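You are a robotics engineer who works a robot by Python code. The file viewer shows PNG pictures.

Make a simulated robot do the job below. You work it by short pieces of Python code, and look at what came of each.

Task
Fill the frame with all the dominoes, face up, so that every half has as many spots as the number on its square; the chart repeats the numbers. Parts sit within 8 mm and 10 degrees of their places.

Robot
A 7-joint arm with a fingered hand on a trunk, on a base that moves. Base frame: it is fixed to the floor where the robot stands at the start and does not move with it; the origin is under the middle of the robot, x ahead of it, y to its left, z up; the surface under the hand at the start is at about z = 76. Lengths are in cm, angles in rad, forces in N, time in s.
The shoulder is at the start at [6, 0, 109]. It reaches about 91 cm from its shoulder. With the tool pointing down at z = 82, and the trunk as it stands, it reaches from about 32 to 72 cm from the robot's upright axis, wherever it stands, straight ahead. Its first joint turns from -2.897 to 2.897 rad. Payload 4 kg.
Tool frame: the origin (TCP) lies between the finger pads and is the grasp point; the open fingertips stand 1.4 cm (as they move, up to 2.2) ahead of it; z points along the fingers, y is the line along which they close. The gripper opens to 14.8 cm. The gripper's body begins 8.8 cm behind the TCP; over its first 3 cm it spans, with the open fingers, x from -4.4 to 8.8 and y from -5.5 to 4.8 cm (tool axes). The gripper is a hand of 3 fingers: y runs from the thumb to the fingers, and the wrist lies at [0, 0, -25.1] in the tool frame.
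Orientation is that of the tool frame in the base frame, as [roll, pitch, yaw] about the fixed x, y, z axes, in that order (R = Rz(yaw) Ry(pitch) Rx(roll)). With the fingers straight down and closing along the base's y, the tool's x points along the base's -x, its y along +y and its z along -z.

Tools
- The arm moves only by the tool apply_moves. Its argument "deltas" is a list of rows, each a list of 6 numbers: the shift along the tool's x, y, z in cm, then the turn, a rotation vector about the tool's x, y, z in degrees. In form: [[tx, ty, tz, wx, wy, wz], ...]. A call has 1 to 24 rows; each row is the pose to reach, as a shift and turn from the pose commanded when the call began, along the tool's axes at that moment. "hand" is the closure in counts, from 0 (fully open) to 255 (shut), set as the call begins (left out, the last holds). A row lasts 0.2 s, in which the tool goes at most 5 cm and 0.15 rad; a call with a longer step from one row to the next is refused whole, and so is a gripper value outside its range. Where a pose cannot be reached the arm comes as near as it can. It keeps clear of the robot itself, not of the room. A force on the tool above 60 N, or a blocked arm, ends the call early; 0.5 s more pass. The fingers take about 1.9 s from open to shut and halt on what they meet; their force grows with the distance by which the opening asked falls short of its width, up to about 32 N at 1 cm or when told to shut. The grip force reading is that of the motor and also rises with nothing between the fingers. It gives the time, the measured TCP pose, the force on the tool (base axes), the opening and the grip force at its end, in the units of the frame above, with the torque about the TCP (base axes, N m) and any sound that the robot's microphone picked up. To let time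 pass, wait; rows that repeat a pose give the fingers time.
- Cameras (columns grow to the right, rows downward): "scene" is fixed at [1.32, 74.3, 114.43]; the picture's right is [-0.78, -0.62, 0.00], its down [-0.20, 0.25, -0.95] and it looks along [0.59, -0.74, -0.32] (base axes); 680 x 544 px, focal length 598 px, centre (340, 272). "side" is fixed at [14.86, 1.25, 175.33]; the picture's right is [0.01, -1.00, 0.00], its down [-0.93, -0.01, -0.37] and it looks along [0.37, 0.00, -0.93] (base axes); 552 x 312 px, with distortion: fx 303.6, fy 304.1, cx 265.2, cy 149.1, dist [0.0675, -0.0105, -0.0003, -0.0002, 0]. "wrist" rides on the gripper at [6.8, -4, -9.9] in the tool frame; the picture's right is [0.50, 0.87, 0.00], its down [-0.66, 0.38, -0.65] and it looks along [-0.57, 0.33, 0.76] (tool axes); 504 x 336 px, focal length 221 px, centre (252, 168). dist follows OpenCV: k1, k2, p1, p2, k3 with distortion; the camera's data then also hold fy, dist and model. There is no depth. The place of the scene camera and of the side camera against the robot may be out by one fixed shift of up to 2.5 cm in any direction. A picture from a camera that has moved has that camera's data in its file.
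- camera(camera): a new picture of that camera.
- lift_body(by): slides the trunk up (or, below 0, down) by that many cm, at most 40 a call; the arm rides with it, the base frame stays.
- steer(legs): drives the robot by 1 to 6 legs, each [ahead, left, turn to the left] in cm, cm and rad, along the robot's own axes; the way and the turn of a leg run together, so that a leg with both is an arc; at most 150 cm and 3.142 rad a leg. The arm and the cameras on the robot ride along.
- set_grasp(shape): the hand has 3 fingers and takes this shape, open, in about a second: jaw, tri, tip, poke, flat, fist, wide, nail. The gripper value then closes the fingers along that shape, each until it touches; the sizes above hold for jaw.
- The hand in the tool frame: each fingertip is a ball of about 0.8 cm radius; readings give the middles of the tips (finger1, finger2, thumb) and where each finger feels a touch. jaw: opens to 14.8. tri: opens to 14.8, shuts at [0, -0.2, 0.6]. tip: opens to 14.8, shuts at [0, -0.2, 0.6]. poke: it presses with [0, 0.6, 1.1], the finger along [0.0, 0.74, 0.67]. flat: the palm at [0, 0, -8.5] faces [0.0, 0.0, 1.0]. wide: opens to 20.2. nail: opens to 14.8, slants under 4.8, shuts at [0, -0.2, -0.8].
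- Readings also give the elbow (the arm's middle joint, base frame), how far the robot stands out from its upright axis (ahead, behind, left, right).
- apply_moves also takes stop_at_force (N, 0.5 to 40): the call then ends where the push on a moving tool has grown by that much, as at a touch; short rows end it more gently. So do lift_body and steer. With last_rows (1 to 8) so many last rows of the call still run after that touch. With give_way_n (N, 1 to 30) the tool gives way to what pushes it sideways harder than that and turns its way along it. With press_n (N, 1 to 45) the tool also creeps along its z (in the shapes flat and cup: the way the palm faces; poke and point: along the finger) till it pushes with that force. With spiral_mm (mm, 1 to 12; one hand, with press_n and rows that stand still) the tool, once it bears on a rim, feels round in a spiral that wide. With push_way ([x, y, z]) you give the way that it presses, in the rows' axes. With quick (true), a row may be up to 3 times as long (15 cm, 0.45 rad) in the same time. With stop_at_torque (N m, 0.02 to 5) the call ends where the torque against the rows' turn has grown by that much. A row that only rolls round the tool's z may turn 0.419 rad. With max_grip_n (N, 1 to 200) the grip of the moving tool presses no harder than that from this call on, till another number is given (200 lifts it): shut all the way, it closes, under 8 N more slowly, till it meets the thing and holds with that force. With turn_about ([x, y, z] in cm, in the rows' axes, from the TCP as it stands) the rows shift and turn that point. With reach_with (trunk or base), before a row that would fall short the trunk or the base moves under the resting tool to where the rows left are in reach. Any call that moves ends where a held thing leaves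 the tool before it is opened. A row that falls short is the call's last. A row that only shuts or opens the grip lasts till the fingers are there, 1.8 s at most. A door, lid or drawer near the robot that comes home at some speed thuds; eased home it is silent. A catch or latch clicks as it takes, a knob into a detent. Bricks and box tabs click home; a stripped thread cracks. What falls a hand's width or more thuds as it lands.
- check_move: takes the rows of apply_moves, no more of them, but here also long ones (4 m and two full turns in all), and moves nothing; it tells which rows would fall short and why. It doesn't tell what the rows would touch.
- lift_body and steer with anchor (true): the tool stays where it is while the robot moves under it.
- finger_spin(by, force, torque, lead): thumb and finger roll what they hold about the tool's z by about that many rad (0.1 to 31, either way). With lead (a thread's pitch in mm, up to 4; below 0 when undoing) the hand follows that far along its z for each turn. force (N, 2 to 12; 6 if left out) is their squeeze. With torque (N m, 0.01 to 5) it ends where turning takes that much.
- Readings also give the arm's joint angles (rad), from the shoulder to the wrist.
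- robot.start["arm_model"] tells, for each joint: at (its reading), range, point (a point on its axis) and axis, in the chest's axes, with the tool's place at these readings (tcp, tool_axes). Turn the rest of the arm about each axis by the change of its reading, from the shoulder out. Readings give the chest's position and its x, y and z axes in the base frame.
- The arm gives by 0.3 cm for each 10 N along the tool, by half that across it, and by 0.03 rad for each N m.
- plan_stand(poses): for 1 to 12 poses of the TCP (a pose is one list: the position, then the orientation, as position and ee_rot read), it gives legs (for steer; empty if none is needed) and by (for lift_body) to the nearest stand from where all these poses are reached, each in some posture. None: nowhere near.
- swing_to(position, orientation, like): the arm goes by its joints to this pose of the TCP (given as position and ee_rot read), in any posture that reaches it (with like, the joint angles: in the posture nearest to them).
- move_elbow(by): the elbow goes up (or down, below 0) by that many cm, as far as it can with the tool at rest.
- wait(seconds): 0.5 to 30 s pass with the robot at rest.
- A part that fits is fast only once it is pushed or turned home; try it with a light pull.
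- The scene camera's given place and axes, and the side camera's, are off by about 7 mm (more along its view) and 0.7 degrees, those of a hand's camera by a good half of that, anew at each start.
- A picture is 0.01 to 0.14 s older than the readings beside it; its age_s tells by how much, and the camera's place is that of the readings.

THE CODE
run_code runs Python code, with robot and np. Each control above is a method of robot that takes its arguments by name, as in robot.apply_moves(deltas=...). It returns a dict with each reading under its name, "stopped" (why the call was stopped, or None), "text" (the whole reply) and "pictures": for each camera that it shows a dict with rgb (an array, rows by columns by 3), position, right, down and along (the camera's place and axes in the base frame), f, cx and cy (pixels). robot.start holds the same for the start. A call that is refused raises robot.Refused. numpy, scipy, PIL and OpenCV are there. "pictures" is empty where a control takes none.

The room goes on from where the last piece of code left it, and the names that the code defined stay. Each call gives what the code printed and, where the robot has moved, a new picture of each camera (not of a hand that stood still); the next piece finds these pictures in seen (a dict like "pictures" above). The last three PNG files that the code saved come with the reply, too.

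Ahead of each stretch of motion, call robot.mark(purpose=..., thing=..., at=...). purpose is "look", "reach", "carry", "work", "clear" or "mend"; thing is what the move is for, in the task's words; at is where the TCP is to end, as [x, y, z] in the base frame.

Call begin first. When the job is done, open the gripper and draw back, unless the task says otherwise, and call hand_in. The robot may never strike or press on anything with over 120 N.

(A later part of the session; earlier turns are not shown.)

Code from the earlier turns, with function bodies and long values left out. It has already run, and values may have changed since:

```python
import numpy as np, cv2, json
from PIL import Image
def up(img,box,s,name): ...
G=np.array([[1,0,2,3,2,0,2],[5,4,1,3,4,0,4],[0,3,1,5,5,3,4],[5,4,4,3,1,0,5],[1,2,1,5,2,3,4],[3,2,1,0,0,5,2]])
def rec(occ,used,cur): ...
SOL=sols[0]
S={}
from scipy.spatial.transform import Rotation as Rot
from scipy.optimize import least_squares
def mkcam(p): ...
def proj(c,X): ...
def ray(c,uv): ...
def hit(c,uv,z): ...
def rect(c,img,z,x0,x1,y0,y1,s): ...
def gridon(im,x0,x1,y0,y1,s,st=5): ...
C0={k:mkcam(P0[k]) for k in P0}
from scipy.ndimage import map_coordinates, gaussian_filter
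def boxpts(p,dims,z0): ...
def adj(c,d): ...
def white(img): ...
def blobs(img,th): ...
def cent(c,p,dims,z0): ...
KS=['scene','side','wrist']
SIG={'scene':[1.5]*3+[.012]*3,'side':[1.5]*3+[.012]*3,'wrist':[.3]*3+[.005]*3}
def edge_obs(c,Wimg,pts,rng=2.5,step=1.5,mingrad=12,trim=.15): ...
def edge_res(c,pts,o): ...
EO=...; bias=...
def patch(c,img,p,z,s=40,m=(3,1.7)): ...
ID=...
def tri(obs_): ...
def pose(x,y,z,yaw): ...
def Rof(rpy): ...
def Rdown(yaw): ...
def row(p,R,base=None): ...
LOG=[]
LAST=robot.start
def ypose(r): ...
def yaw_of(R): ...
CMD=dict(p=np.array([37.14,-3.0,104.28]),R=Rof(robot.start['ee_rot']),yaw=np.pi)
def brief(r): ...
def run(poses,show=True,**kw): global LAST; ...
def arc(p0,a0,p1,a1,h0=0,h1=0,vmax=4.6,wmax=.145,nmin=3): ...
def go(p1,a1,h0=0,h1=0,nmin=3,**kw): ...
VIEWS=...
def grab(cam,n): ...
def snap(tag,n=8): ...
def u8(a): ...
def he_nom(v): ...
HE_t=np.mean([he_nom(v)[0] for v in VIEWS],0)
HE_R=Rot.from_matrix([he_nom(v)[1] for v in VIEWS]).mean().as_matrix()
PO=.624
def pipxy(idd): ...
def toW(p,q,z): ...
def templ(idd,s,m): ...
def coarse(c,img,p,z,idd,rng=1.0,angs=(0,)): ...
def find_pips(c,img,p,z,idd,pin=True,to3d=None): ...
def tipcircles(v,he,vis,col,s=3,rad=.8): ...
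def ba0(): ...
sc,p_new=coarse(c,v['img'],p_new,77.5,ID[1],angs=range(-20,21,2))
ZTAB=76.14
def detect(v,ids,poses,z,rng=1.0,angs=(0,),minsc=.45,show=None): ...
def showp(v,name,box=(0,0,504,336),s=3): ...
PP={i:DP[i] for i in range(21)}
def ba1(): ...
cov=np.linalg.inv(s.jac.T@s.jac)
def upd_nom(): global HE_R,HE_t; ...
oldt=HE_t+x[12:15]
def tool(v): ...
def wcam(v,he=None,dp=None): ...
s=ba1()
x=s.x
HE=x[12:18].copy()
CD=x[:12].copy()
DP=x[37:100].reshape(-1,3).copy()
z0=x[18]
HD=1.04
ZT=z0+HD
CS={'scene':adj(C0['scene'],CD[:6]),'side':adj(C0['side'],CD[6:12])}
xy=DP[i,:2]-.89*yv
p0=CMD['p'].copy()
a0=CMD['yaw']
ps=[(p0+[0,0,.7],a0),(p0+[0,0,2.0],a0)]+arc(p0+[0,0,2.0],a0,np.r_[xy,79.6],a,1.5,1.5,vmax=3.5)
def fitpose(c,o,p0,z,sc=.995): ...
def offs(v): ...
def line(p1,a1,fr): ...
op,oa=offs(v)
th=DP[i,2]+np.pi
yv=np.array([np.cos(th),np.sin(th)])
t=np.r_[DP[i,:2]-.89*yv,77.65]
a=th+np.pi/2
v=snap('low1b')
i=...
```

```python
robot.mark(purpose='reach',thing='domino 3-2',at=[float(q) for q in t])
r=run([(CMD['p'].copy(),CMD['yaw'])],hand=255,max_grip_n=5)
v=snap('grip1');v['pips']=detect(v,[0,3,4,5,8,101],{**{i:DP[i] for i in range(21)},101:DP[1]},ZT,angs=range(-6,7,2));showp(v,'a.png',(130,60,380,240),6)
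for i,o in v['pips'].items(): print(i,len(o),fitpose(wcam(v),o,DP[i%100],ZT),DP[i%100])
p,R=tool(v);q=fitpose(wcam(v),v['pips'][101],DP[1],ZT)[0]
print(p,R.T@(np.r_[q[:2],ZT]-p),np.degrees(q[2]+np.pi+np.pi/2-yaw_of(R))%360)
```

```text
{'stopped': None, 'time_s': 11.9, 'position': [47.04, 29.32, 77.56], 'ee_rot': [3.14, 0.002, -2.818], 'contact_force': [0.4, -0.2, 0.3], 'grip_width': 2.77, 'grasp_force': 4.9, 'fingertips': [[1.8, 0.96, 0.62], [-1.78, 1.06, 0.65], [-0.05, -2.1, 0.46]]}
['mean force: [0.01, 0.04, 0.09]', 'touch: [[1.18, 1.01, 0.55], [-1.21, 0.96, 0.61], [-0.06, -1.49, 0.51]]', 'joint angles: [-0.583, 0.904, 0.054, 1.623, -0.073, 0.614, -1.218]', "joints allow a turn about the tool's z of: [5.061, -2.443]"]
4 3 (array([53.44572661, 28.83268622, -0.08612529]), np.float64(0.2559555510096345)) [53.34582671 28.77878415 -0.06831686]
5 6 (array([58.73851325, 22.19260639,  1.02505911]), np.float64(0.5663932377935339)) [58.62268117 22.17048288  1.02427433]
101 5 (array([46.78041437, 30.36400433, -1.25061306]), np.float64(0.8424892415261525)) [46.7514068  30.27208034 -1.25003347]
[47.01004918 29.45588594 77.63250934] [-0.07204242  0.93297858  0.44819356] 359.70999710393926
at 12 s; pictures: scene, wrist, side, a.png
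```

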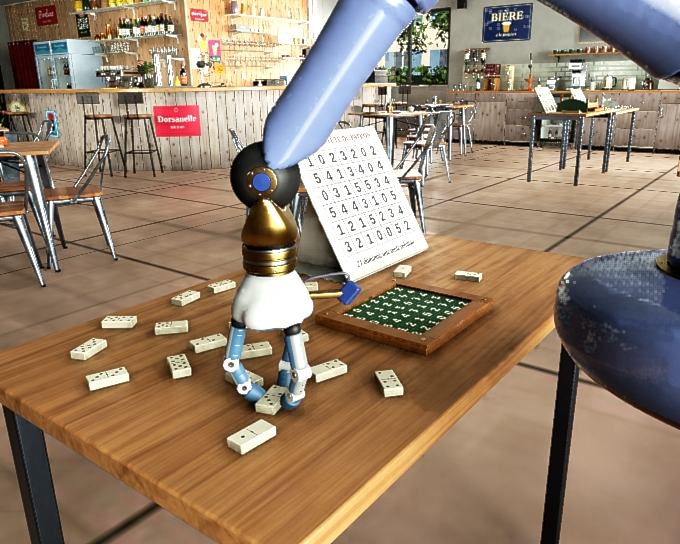

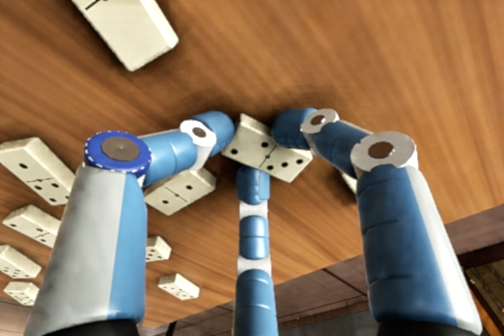

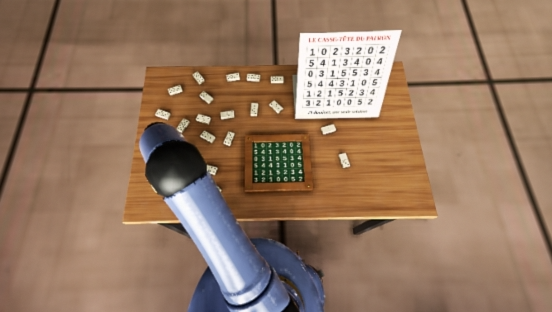

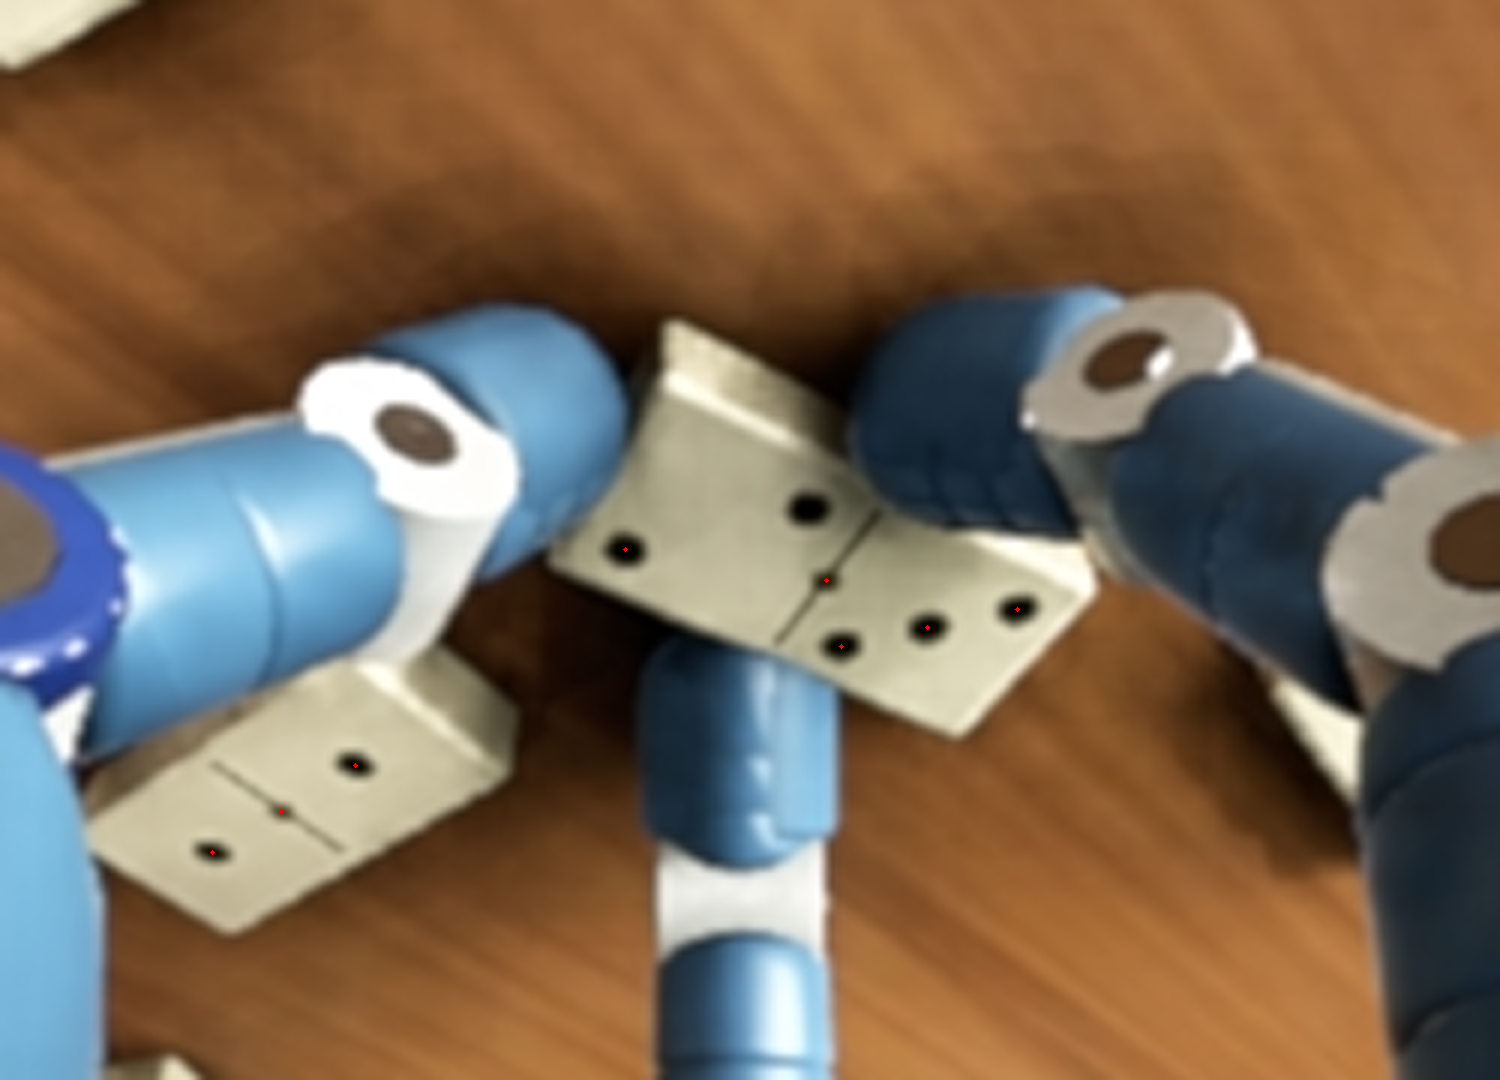

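```python
c0=wcam(VIEWS[0]);best=[]
for z in np.arange(76.9,77.7,.05):
    b=(43,55,-10,3,10)
    a_=gaussian_filter(rect(CS['scene'],S['scene'],z,*b)[...,0].astype(float),2);w=gaussian_filter(rect(c0,S['wrist'],z,*b)[...,0].astype(float),2)
    best.append((np.corrcoef(a_.ravel(),w.ravel())[0,1],z))
print(max(best));ZF=max(best)[1]
FR=np.array([48.9,-2.6,np.radians(1.4)]);PITCH=2.5
def cell(r,c): return np.array([(2.5-r)*PITCH,(3-c)*PITCH])
def digit_centroids(c,img,FR,z):
    out=[];g=np.arange(-1.1,1.101,.05);U,V=np.meshgrid(g,g)
    for r in range(6):
        for k in range(7):
            d=np.zeros(2)
            for it in range(3):
                uv=proj(c,toW(FR,np.c_[U.ravel(),V.ravel()]+cell(r,k)+d,z))
                L=map_coordinates(img[...,2].astype(float),[uv[:,1],uv[:,0]],order=1).reshape(U.shape)
                w=np.clip(L-90,0,80)*(abs(U)<1.0)*(abs(V)<.85);d+=[(w*U).sum()/w.sum(),(w*V).sum()/w.sum()]
            out.append((*cell(r,k),*toW(FR,cell(r,k)+d,z)[0,:2]))
    return np.array(out)
o=digit_centroids(c0,S['wrist'],FR,ZF)
s=least_squares(lambda p:(toW(p,o[:,:2]*p[3],0)[:,:2]-o[:,2:]).ravel(),[*FR,1]);print(s.x,np.abs(s.fun).mean());FR=s.x[:3]
# slots: centre (frame coords) and, per domino, the direction of its +u half
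SLOT={}
for n,(a_,b_) in enumerate(SOL):
    i=[k for k in range(21) if sorted(ID[k])==sorted((G[a_],G[b_]))][0]
    ca,cb=cell(*a_),cell(*b_);d=(cb-ca) if ID[i]==(G[a_],G[b_]) else (ca-cb)
    SLOT[i]=dict(name=chr(65+n),c=(ca+cb)/2,ang=np.arctan2(d[1],d[0]),cells=(a_,b_))
for i in range(21): print(i,ID[i],SLOT[i]['name'],SLOT[i]['c'],round(np.degrees(SLOT[i]['ang'])),round(np.degrees(DP[i,2])))
i=1;a=SLOT[i]['ang']+FR[2]+np.pi+np.pi/2-2*np.pi;print(np.degrees(a))
yv=np.array([np.sin(a),-np.cos(a)]);t=np.r_[toW(FR,SLOT[i]['c'],0)[0,:2]-.92*yv,81.0]
ps=arc(CMD['p'],CMD['yaw'],t,a,7,3);print(len(ps),t,np.array([p for p,_ in ps]).round(1)[:6])
print(robot.check_move(deltas=[row(p,Rdown(q)) for p,q in ps[::2]])['text'])
```

```text
(np.float64(0.948867438070451), np.float64(77.29999999999998))
[49.09705021 -2.50512684  0.02351279  0.98651592] 0.03978820485179883
0 (0, 1) N [-1.25 -3.75] 90 87
1 (3, 2) S [-3.75 -3.75] 90 -72
2 (4, 2) E [ 5.  -2.5] 0 -40
3 (4, 0) B [5. 5.] 0 74
4 (1, 1) R [-5.   2.5] 180 -4
5 (1, 4) K [0.  2.5] 180 59
6 (4, 3) J [0. 5.] 0 -19
7 (5, 5) L [ 1.25 -1.25] -90 -28
8 (2, 2) Q [-5.  5.] 180 72
9 (0, 2) F [ 6.25 -6.25] -90 -80
10 (3, 3) D [5. 0.] 180 70
11 (0, 5) I [0.  7.5] 180 49
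12 (5, 3) M [-2.5  0. ] 0 -69
13 (4, 5) O [-2.5 -7.5] 0 37
14 (5, 2) U [-6.25 -6.25] -90 -79
15 (4, 4) H [ 2.5 -7.5] 180 83
16 (1, 5) A [5.  7.5] 180 90
17 (3, 1) P [-5.   7.5] 0 -4
18 (1, 2) C [5.  2.5] 0 45
19 (0, 0) T [-6.25 -1.25] -90 -72
20 (3, 0) G [ 2.5 -5. ] 0 14
1.3471834240913432
26 [45.41462182 -5.42250942 81.        ] [[47.  28.8 79.2]
 [47.  27.5 80.2]
 [46.9 26.1 80.9]
 [46.8 24.7 81.4]
 [46.8 23.2 81.8]
 [46.7 21.8 82.1]]
would fall short: row 12, 13 (row 12: joint 7 at its end (1 is at the shoulder); short by 0.4 cm and 0.995 rad; another posture of the arm reaches the last pose; with reach_with the robot looks for a place from which the rows are in reach)
fingertips at the last pose, as now bent (base frame): [[47.1, -5.9, 80.8], [43.5, -6.1, 80.8], [45.1, -2.9, 80.9]]
at 12 s; pictures: scene, wrist, side
```

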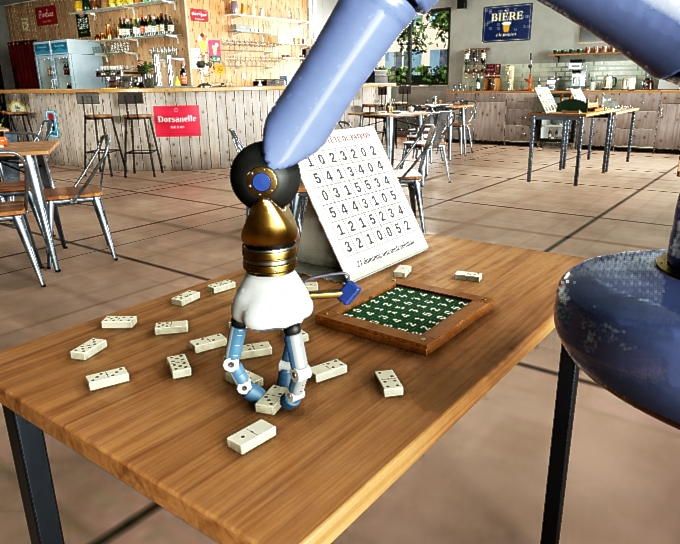

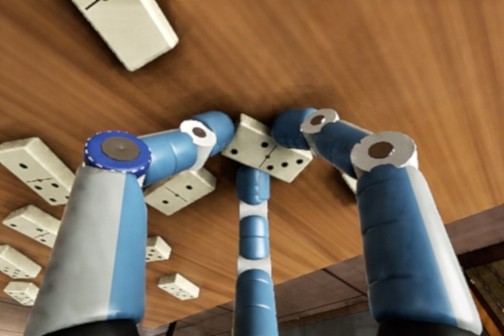

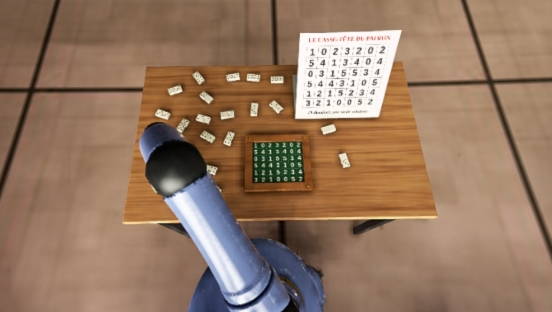

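```python
def rowy(p,a):
    return [float(q) for q in(*(CMD['R'].T@(np.array(p,float)-CMD['p'])),0,0,-np.degrees(a-CMD['yaw']))]
def run(poses,show=True,**kw):
    global LAST
    r=robot.apply_moves(deltas=[rowy(p,a) for p,a in poses],**kw);LAST=r
    if r['stopped'] is None: CMD.update(p=np.array(poses[-1][0],float),R=Rdown(poses[-1][1]),yaw=poses[-1][1])
    else:
        p,R=ypose(r);y=yaw_of(R);y+=2*np.pi*np.round((CMD['yaw']-y)/2/np.pi);CMD.update(p=p,R=Rdown(y),yaw=y)
    LOG.append((dict(CMD),{k:v for k,v in r.items() if k!='pictures'}))
    if show or r['stopped']: brief(r)
    return r
ps=arc(CMD['p'],CMD['yaw'],t,a,8,3,wmax=.25);print(len(ps))
ck=robot.check_move(deltas=[rowy(p,q) for p,q in ps])['text'];print(ck)
robot.mark(purpose='carry',thing='domino 3-2',at=[float(q) for q in t])
if ck.startswith('every'):
    try: r=run(ps);WMAX=.25
    except robot.Refused as e:
        print('refused',e);WMAX=.145;r=go(t,a,8,3)
    v=snap('hoverS');up(u8(v['img']),(0,0,504,336),3,'a.png');print(tool(v)[0],offs(v))
```

```text
16
every row is in reach
fingertips at the last pose, as now bent (base frame): [[47.0, -6.4, 80.3], [43.4, -6.5, 80.3], [45.1, -3.3, 80.4]]
refused row 2 steps farther than a row can; nothing moved
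{'stopped': None, 'time_s': 17.9, 'position': [45.23, -5.35, 80.6], 'ee_rot': [-3.135, 0.0, 0.017], 'contact_force': [0.1, 0.0, -0.2], 'grip_width': 2.79, 'grasp_force': 4.3, 'fingertips': [[1.8, 0.96, 0.62], [-1.78, 1.06, 0.65], [-0.01, -2.01, 0.5]]}
['touch: [[1.22, 1.02, 0.63], [-1.19, 0.99, 0.58], [-0.01, -1.35, 0.46]]', 'joint angles: [-0.414, 0.768, -0.668, 2.08, 0.878, 0.6, 0.668]', "joints allow a turn about the tool's z of: [2.618, -5.411]"]
[45.32855582 -5.52077026 80.71888275] (array([-0.086066  , -0.09826085, -0.28111725]), np.float64(-0.006482555458867001))
at 18 s; pictures: scene, wrist, side, a.png
```

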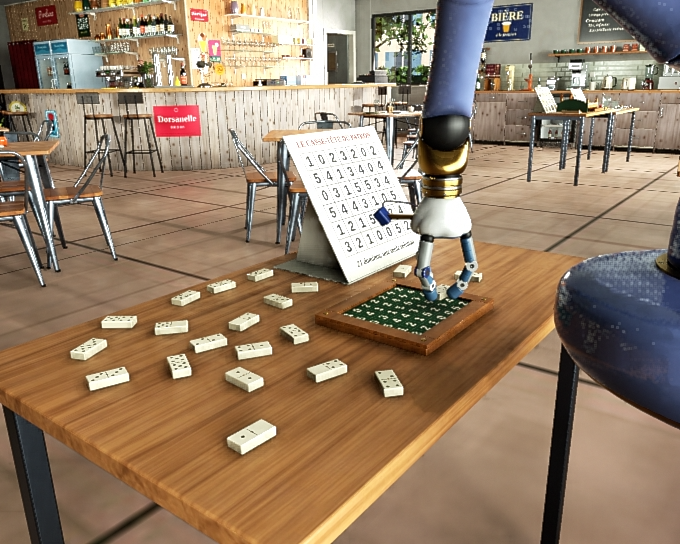

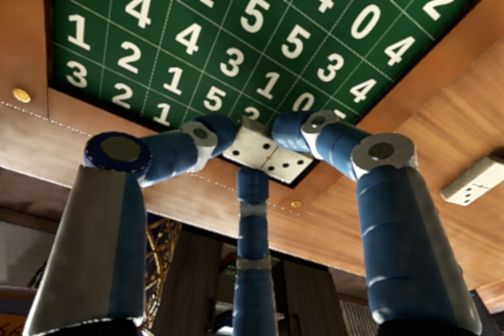

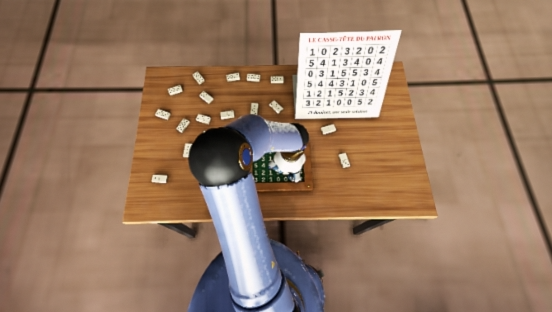

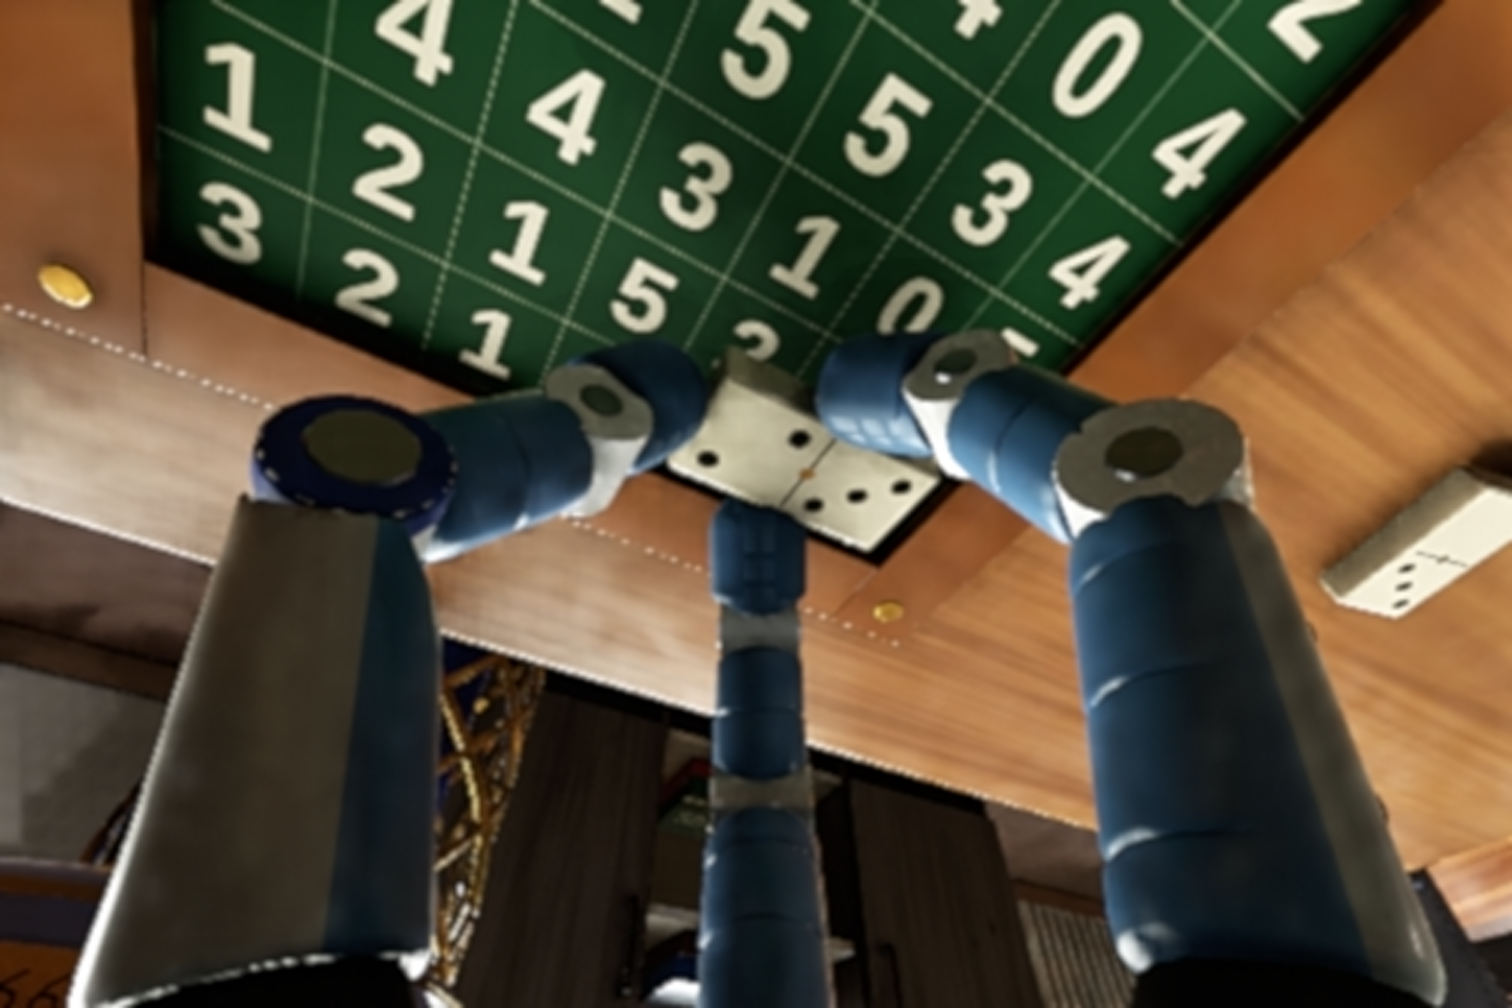

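```python
def frect(c,img,z,s=55,m=(11,12.5)):
    xs=m[0]-(np.arange(int(2*m[0]*s))+.5)/s;ys=m[1]-(np.arange(int(2*m[1]*s))+.5)/s
    X,Y=np.meshgrid(xs,ys,indexing='ij');W=toW(FR,np.c_[X.ravel(),Y.ravel()],z)
    uv=proj(c,W);uv[(W-c['t'])@c['R'][2]<1]=-10;uv=uv.reshape(*X.shape,2).astype(np.float32)
    return cv2.remap(img,uv[...,0],uv[...,1],cv2.INTER_CUBIC)
def hand_mask(v,c=None):
    """rough mask of the fingers in the wrist picture"""
    m=np.zeros((336,504),np.uint8)
    for poly in([(0,336),(55,160),(62,124),(135,124),(160,108),(200,98),(238,112),(240,150),(200,178),(150,195),(150,336)],
                [(504,336),(450,165),(445,125),(385,122),(362,97),(320,95),(268,112),(268,150),(320,175),(352,190),(360,336)],
                [(228,336),(232,160),(275,160),(282,336)]): cv2.fillPoly(m,[np.array(poly,np.int32)],1)
    return m
HM=hand_mask(v)
def grid_obs(v,occ=None,rng=.45,held=True):
    c=wcam(v);img=v['img'];m=HM.copy()
    if held: cv2.fillPoly(m,[np.array([(238,110),(325,150),(292,192),(215,158)],np.int32)],1)
    if occ is not None:
        for pts in occ:
            if ((pts-c['t'])@c['R'][2]).min()>1: cv2.fillConvexPoly(m,cv2.convexHull(proj(c,pts).round().astype(np.int32)),1)
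        m=cv2.dilate(m,np.ones((3,3),np.uint8))
    out=[];ts=np.arange(-rng,rng+.001,.015);al=np.linspace(-.8,.8,41)
    segs=[(0,k-3+1,j-3) for k in range(5) for j in range(7)]+[(1,k-2.5,j-2.5) for k in range(6) for j in range(6)]
    for ax,n,j in segs:
        A,T=np.meshgrid(al+j*PITCH,ts+n*PITCH);Q=np.c_[T.ravel(),A.ravel()] if ax==0 else np.c_[A.ravel(),T.ravel()]
        W=toW(FR,Q,ZF)
        if ((W-c['t'])@c['R'][2]).min()<1: continue
        uv=proj(c,W)
        if uv.min()<1 or uv[:,0].max()>502 or uv[:,1].max()>334: continue
        if m[uv[:,1].round().astype(int),uv[:,0].round().astype(int)].any(): continue
        L=map_coordinates(img[...,0],[uv[:,1],uv[:,0]],order=1).reshape(A.shape)
        pr=np.percentile(L,10,axis=1)*0+L.mean(1);mx=L.max(1);pk=[k for k in range(8,len(ts)-8) if pr[k]==pr[k-8:k+9].max() and pr[k]-max(pr[k-8],pr[k+8])>5 and np.percentile(L[k],25)>np.percentile(L,15)+4]
        if not pk: continue
        k=min(pk,key=lambda k:abs(ts[k]));w=np.clip(pr[k-8:k+9]-max(pr[k-8],pr[k+8]),0,None);t_=(w*ts[k-8:k+9]).sum()/w.sum()
        q=(n*PITCH+t_,j*PITCH) if ax==0 else (j*PITCH,n*PITCH+t_)
        out.append((ax,n,*proj(c,toW(FR,q,ZF))[0]))
    return np.array(out).reshape(-1,4)
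def grid_res(c,o,fr,pitch,z):
    W=hit(c,o[:,2:4],z)[:,:2]-fr[:2];cs,sn=np.cos(fr[2]),np.sin(fr[2]);q=np.c_[W[:,0]*cs+W[:,1]*sn,-W[:,0]*sn+W[:,1]*cs]
    return q[np.arange(len(o)),o[:,0].astype(int)]-o[:,1]*pitch
Image.fromarray(u8(frect(wcam(v),v['img'],ZF))).save('a.png')
v['dig']=grid_obs(v);o=v['dig'];print(len(o))
s=least_squares(lambda p:grid_res(wcam(v),o,p[:3],p[3],ZF),[*FR,2.5],loss='soft_l1',f_scale=.02);print(s.x,FR,np.abs(s.fun).mean(),s.fun.round(2))
showp(v,'b.png')
```

```text
21
[49.17333471 -2.50680399  0.02091264  2.48082229] [49.09705021 -2.50512684  0.02351279] 0.004546133129002082 [ 0.01  0.01 -0.   -0.   -0.   -0.   -0.01 -0.01  0.01  0.01  0.   -0.   -0.    0.01  0.    0.    0.   -0.01 -0.    0.    0.  ]
at 18 s; pictures: a.png, b.png
```

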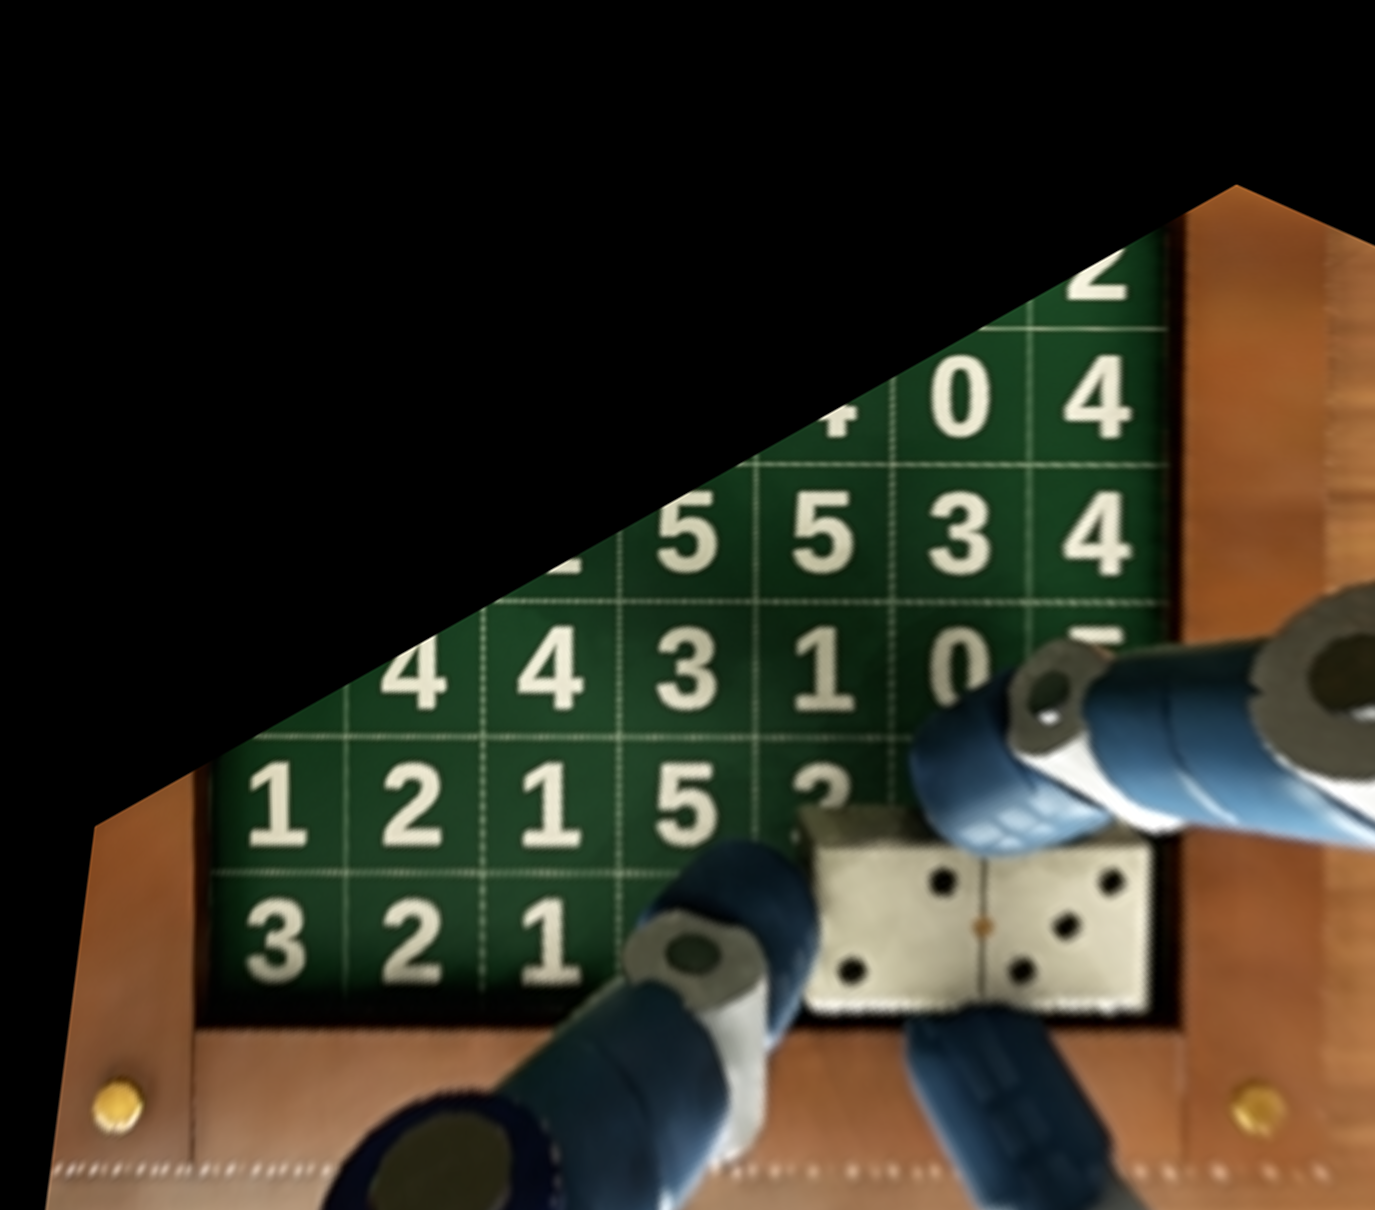

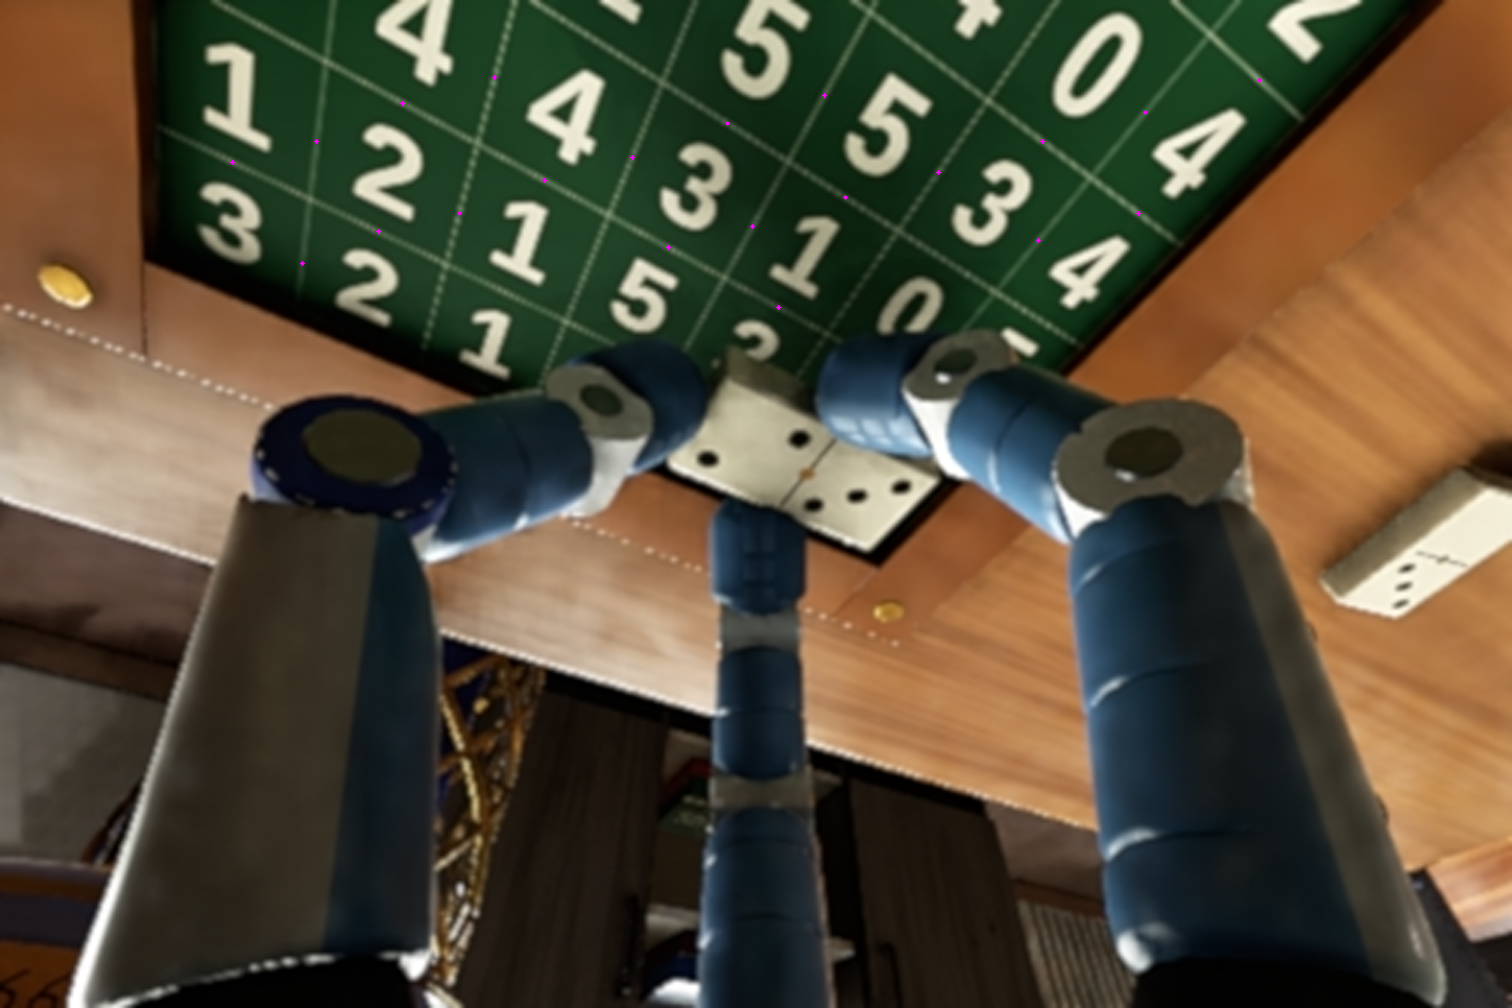

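```python
upd_nom();print(HE_t)
VIEWS[0]['dig']=grid_obs(VIEWS[0],held=False,rng=.5);print('start grid',len(VIEWS[0]['dig']))
v=VIEWS[-1];v['pips']=detect(v,[20],{20:DP[20]},ZT,minsc=.3);print({i:len(o) for i,o in v['pips'].items()})
VIEWS[0]['pips']={}
PIP=np.array([1.2,.624])
def pq(o,pip=None):
    pip=PIP if pip is None else pip
    h=np.sign(o[:,0]);return np.c_[h*pip[0]+(o[:,0]-h*1.2)/PO*pip[1],o[:,1]/PO*pip[1]]
ZTAB=76.07
def BA(views,free_frame=True,extra=None,sigp=.02,sigr=.0005):
    keys=sorted({(i if not(v['tag'].startswith('grip') and i==v.get('target')) else -1-n) for n,v in enumerate(views) for i in v.get('pips',{})})
    init=[]
    for k in keys:
        if k<0: vv=views[-1-k];i=vv['target']
        else: vv=[w for w in views if k in w.get('pips',{})][0];i=k
        o=vv['pips'][i];W=hit(wcam(vv),o[:,2:],ZT)[:,:2];A=o[:,:2]-o[:,:2].mean(0);B=W-W.mean(0)
        an=np.arctan2((A[:,0]*B[:,1]-A[:,1]*B[:,0]).sum(),(A*B).sum());init.append([*(W.mean(0)-toW([0,0,an],o[:,:2].mean(0),0)[0,:2]),an])
    nk=len(keys)
    def f(x):
        he=x[:6];fr=x[6:9];pitch=x[9];zf=x[10];pip=x[11:13];zt=x[13];P=dict(zip(keys,x[14:14+3*nk].reshape(-1,3)));dp=x[14+3*nk:].reshape(-1,6);r=[]
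        for n,v in enumerate(views):
            c=wcam(v,he,dp[n])
            for i,o in v.get('pips',{}).items():
                k=-1-n if(v['tag'].startswith('grip') and i==v.get('target')) else i
                r.append((proj(c,toW(P[k],pq(o,pip),zt if k<200 else zf+zt-ZTAB))-o[:,2:]).ravel()/.15)
                if k<0:
                    p,R=tool(v);r.append([(R.T@(np.r_[P[k][:2],zt]-p))[0]/.04])
            if len(v.get('dig',[])): r.append(grid_res(c,v['dig'],fr,pitch,zf)/(.008 if n else .04))
        r+=[he/([.4]*3+[.007]*3),[(zt-ZTAB-1.04)/.03],(dp/([sigp]*3+[sigr]*3)).ravel()]
        if extra: r.append(extra(x))
        return np.concatenate(r)
    s=least_squares(f,np.r_[HE,FR,PITCH,ZF,PIP,ZT,np.ravel(init),np.zeros(6*len(views))],loss='soft_l1',x_scale='jac',max_nfev=30)
    sd=np.sqrt(np.diag(np.linalg.inv(s.jac.T@s.jac)))
    x=s.x;print('he',x[:6].round(4),sd[:6].round(4));print('frame',x[6:11].round(4),sd[6:11].round(4),'pip,zt',x[11:14].round(3),sd[11:14].round(3),'mean res',np.abs(s.fun).mean().round(2))
    return x,dict(zip(keys,x[14:14+3*nk].reshape(-1,3))),x[14+3*nk:].reshape(-1,6)
VIEWS[5]['target']=101;print([w['tag'] for w in VIEWS])
x,P,dp=BA(VIEWS);print(dp.round(4))
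```

```text
[  6.7825915   -3.9319961  -10.00890916]
start grid 0
{}
['start', 'hover1', 'low1', 'hover1b', 'low1b', 'grip1', 'hoverS']
he [-0.3824 -0.2354  0.4485 -0.0048 -0.0043 -0.0009] [0.0682 0.3071 0.093  0.0021 0.002  0.0054]
frame [51.6539 -1.2387  0.026  -0.     90.2524] [    0.901      0.4466 24634.715      0.8966     4.7348] pip,zt [ 1.198  0.621 77.112] [0.009 0.005 0.03 ] mean res 0.47
[[-0.     -0.     -0.     -0.      0.      0.    ]
 [ 0.0091  0.0532  0.011  -0.     -0.0001  0.    ]
 [-0.0043 -0.0383  0.0514  0.     -0.     -0.0001]
 [-0.0142  0.0276 -0.0107  0.      0.      0.0002]
 [-0.0019 -0.0107 -0.0078  0.      0.0001 -0.0001]
 [ 0.012  -0.0081 -0.0158 -0.     -0.      0.    ]
 [ 0.      0.      0.     -0.      0.     -0.    ]]
at 18 s; pictures: none, as the robot has not moved
```

```python
for w in VIEWS: t_,Rc=he_nom(w);print(w['tag'],t_.round(3),Rot.from_matrix(Rc.T@HE_R).as_rotvec().round(4),(w['R']@(t_-HE_t)).round(3))
FR=np.array([49.173,-2.507,.0209]);PITCH=2.481;ZF=77.3
def dcent(c,img,r,k,z):
    g=np.arange(-1.05,1.051,.04);U,V=np.meshgrid(g,g);d=np.zeros(2);msk=(abs(U)<1.02)&(abs(V)<.85)
    for it in range(4):
        uv=proj(c,toW(FR,np.c_[U.ravel(),V.ravel()]+cell(r,k)+d,z))
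        L=map_coordinates(img[...,2].astype(float),[uv[:,1],uv[:,0]],order=1).reshape(U.shape)
        w=np.clip(L-np.percentile(L,25)-25,0,None)*msk;d+=[(w*U).sum()/w.sum(),(w*V).sum()/w.sum()]
    return d
v=VIEWS[-1];DO={}
for r_,k in[(4,0),(4,1),(4,2),(4,3),(3,2),(3,3),(3,4),(2,4),(2,5),(2,6),(1,5),(1,6)]:
    DO.setdefault(G[r_,k],[]).append(dcent(wcam(v),v['img'],r_,k,ZF))
print(DO);DO={k:np.mean(a,0) for k,a in DO.items()}
c0=wcam(VIEWS[0]);o=[]
for r_ in range(1,5):
    for k in range(7):
        d=dcent(c0,S['wrist'],r_,k,ZF)-DO[G[r_,k]];uv=proj(c0,toW(FR,cell(r_,k)+d,ZF))[0]
        o+=[(0,2.5-r_,*uv),(1,3-k,*uv)]
VIEWS[0]['dig']=np.array(o)
_gr=grid_res
def grid_res(c,o,fr,pitch,z): return _gr(c,o,fr,pitch,z)*2.48/pitch
x,P,dp=BA(VIEWS);print(dp.round(4))
_tool=tool
tool=lambda v:(v['p'],v['R'])
x2,P2,dp2=BA(VIEWS);print(dp2.round(4))
tool=_tool
```

```text
start [  6.762  -3.982 -10.014] [-0.0005 -0.0008  0.0003] [ 0.02  -0.05   0.005]
hover1 [ 6.832 -4.038 -9.986] [ 0.0015 -0.0004  0.0005] [ 0.003 -0.116 -0.023]
low1 [ 6.786 -3.923 -9.862] [ 0.0001 -0.0011  0.0004] [-0.007  0.007 -0.147]
hover1b [  6.705  -4.032 -10.056] [0.0002 0.0008 0.0007] [ 0.105 -0.07   0.047]
low1b [  6.754  -3.861 -10.04 ] [ 0.0003  0.001  -0.0012] [0.004 0.076 0.031]
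grip1 [  6.764  -3.858 -10.03 ] [-0.      0.     -0.0012] [-0.006  0.076  0.021]
hoverS [  6.875  -3.83  -10.075] [-0.0017  0.0006  0.0004] [ 0.094 -0.101  0.065]
{np.int64(1): [array([-0.08172499,  0.00919014]), array([-0.0782654 ,  0.00926403]), array([-0.07655713,  0.02107272])], np.int64(2): [array([-0.02292825,  0.01718009])], np.int64(5): [array([0.06715767, 0.0334685 ]), array([0.07647535, 0.03338989])], np.int64(4): [array([-0.01200556, -0.05079112]), array([-0.02185934, -0.04739046]), array([-0.00923903, -0.0463772 ])], np.int64(3): [array([-0.05923631, -0.02052785]), array([ 0.0173639 , -0.05083088])], np.int64(0): [array([0.0203535 , 0.00614543])]}
he [-0.3691  0.0708  0.4101 -0.0057 -0.0052 -0.0017] [0.0477 0.0662 0.0564 0.0014 0.0014 0.0053]
frame [49.1705 -2.4563  0.0272  2.4841 77.1752] [0.0309 0.0472 0.0054 0.0065 0.0677] pip,zt [ 1.204  0.623 77.112] [0.005 0.003 0.03 ] mean res 0.51
[[ 0.0019  0.0009  0.0019  0.0001 -0.     -0.0002]
 [ 0.0105  0.0494  0.0237 -0.     -0.0001  0.0001]
 [ 0.0037 -0.0374  0.0479  0.     -0.     -0.0001]
 [-0.0199  0.0273 -0.01    0.      0.      0.0001]
 [-0.0063 -0.0101 -0.0133  0.      0.0001 -0.0001]
 [ 0.0051 -0.0098 -0.021  -0.      0.     -0.    ]
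 [-0.0019 -0.0009 -0.0019  0.0001  0.      0.0002]]
he [-0.3459  0.2707  0.4467 -0.0057 -0.0036  0.0136] [0.0535 0.0657 0.0555 0.0014 0.0015 0.0053]
frame [49.1031 -2.4946  0.0125  2.4843 77.0662] [0.0333 0.0467 0.0053 0.0067 0.0649] pip,zt [ 1.198  0.621 77.112] [0.006 0.003 0.03 ] mean res 0.54
[[ 0.0009  0.0008  0.0009  0.0001 -0.     -0.0002]
 [ 0.0357 -0.0404  0.0189 -0.0002 -0.      0.0001]
 [-0.0066  0.0112 -0.0597  0.0002  0.0001 -0.0002]
 [ 0.0687 -0.0988  0.009  -0.     -0.     -0.0001]
 [-0.0374  0.0154  0.002   0.      0.      0.    ]
 [-0.0157  0.0253 -0.0059 -0.0001 -0.0001  0.0001]
 [-0.0009 -0.0008 -0.0009 -0.     -0.      0.0002]]
at 18 s; pictures: none, as the robot has not moved
```

```python
x,P,dp=BA(VIEWS,sigp=.035)
def take(x):
    global HE,FR,PITCH,ZF,PIP,ZT
    HE=x[:6].copy();FR=x[6:9].copy();PITCH=x[9];ZF=x[10];PIP=x[11:13].copy();ZT=x[13]
take(x)
def slots():
    for i,s_ in SLOT.items(): s_['c']=(cell(*s_['cells'][0])+cell(*s_['cells'][1]))/2
slots()
def tcam(v):
    c=dict(v['cam']);c['t']=HE_t+HE[:3];c['R']=HE_R@Rot.from_rotvec(HE[3:6]).as_matrix().T;return c
def heldR(h,sg):
    # domino axes (u,v,up) in the tool frame; sg=+1: u along tool +y
    B=np.array([[0,sg,0],[sg,0,0],[0,0,-1.]]).T
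    return Rot.from_rotvec(h[3:6]).as_matrix()@B
def held3d(h,sg,q,w=0.):
    q=np.atleast_2d(q);return h[:3]+np.c_[q,np.full(len(q),w)]@heldR(h,sg).T
def find_pips(c,img,p,z,idd,pin=True,to3d=None):
    out=[];Q=pipxy(idd);g=np.arange(-.42,.421,.03);U,V=np.meshgrid(g,g);Rr=np.hypot(U,V)
    to3d=to3d or (lambda q:toW(p,q,z))
    for n,q in enumerate(Q):
        ispin=n==len(Q)-1
        if ispin and not pin: continue
        d=np.zeros(2);ok=True
        for it in range(7):
            uv=proj(c,to3d(np.c_[U.ravel(),V.ravel()]+q+d))
            if uv.min()<1 or uv[:,0].max()>img.shape[1]-2 or uv[:,1].max()>img.shape[0]-2: ok=False;break
            I=np.stack([map_coordinates(img[...,k],[uv[:,1],uv[:,0]],order=1) for k in range(3)],-1).reshape(*U.shape,3)
            L=I[...,2 if ispin else 1];ring=(Rr>.30)&(Rr<.37)&((abs(U)>.15)|(not ispin));bg=np.median(L[ring])
            w=np.clip(bg*.85-L,0,bg*.55)*(Rr<(.32 if not ispin else .22))
            if w.sum()<1: ok=False;break
            d+=np.array([(w*U).sum(),(w*V).sum()])/w.sum()
        if not ok: continue
        rg=I[ring];bg=np.median(rg[:,1])
        if bg<70 or np.percentile(rg[:,1],3)<.7*bg or (rg[:,2]-rg[:,0]).max()>6 or np.percentile((rg[:,0]-rg[:,2])/rg[:,0],90)>.33 or L[Rr<.15].min()>np.median(L[ring])*.8 or np.linalg.norm(d)>.4: continue
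        out.append((*q,*proj(c,to3d(np.atleast_2d(q+d)))[0]))
    return np.array(out).reshape(-1,4)
def fit_held(v,i,sg,h0,sig,extra=None):
    c=tcam(v);h=np.array(h0,float)
    for it in range(2):
        o=find_pips(c,v['img'],None,None,ID[i],to3d=lambda q:held3d(h,sg,q))
        def f(h):
            r=[(proj(c,held3d(h,sg,pq(o)))-o[:,2:]).ravel()/.1,(h-h0)/sig]
            if extra: r.append(extra(h))
            return np.concatenate(r)
        s=least_squares(f,h,loss='soft_l1',x_scale=[1,1,1,.3,.3,.3]);h=s.x
    v['heldo']=o
    return h,np.sqrt(np.diag(np.linalg.inv(s.jac.T@s.jac))),s.fun[:2*len(o)]*.1
def fmt(h): return np.r_[h[:3],np.degrees(h[3:])].round(3)
for w in(VIEWS[4],VIEWS[5]):
    p,R=tool(w);hg,sd,res=fit_held(w,1,-1,[0,.9,p[2]-ZT,0,0,0],np.array([.3,.3,.01,.002,.002,.1]));print(w['tag'],fmt(hg),fmt(sd),res.round(2))
v=VIEWS[6]
h,sd,res=fit_held(v,1,-1,hg,np.array([.015,.15,.06,.04,.03,.05]));print(fmt(h),fmt(sd),res.round(2))
def drawheld(v,h,sg,name,box=(190,95,340,205),s=9,extra=[]):
    x0,y0,x1,y1=box;vis=cv2.resize(u8(v['img'][y0:y1,x0:x1]*1.15),None,fx=s,fy=s,interpolation=cv2.INTER_CUBIC);c=tcam(v)
    Q=np.array([(2.4,1.2),(-2.4,1.2),(-2.4,-1.2),(2.4,-1.2)])
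    for w,col in((0,(255,0,0)),(-HD,(255,0,255))):
        cv2.polylines(vis,[((proj(c,held3d(h,sg,Q,w))+.5-[x0,y0])*s).astype(np.int32)],True,col,1,cv2.LINE_AA)
    for q in v.get('heldo',[]): cv2.circle(vis,tuple(((q[2:]+.5-[x0,y0])*s).astype(int)),2,(0,255,0),-1)
    for uv in extra: cv2.polylines(vis,[((uv+.5-[x0,y0])*s).astype(np.int32)],True,(0,255,255),1,cv2.LINE_AA)
    Image.fromarray(vis).save(name)
drawheld(VIEWS[5],hg,-1,'a.png');drawheld(v,h,-1,'b.png')
```

```text
he [-0.3914  0.0812  0.4127 -0.0053 -0.0044 -0.0017] [0.0546 0.0707 0.0666 0.0014 0.0015 0.0055]
frame [49.1575 -2.4621  0.0272  2.4828 77.1722] [0.0405 0.0527 0.0056 0.0077 0.0828] pip,zt [ 1.202  0.622 77.112] [0.006 0.003 0.03 ] mean res 0.48
low1b [ 0.008  0.918  0.44   0.035 -0.018 -0.335] [0.007 0.006 0.01  0.118 0.114 0.165] [ 0.02  0.03  0.08  0.08 -0.02 -0.05 -0.12  0.03  0.23 -0.   -0.14 -0.11]
grip1 [-0.02   0.944  0.461 -0.027 -0.012 -0.149] [0.01  0.009 0.015 0.118 0.115 0.184] [-0.2   0.04  0.05 -0.05  0.01 -0.17  0.44  0.03 -0.1   0.04]
[-0.017  1.03   0.407  2.154  0.467  0.832] [0.013 0.009 0.02  0.399 0.644 0.305] [-0.1   0.07  0.04 -0.   -0.08 -0.    0.02  0.04  0.12 -0.2 ]
at 18 s; pictures: a.png, b.png
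```

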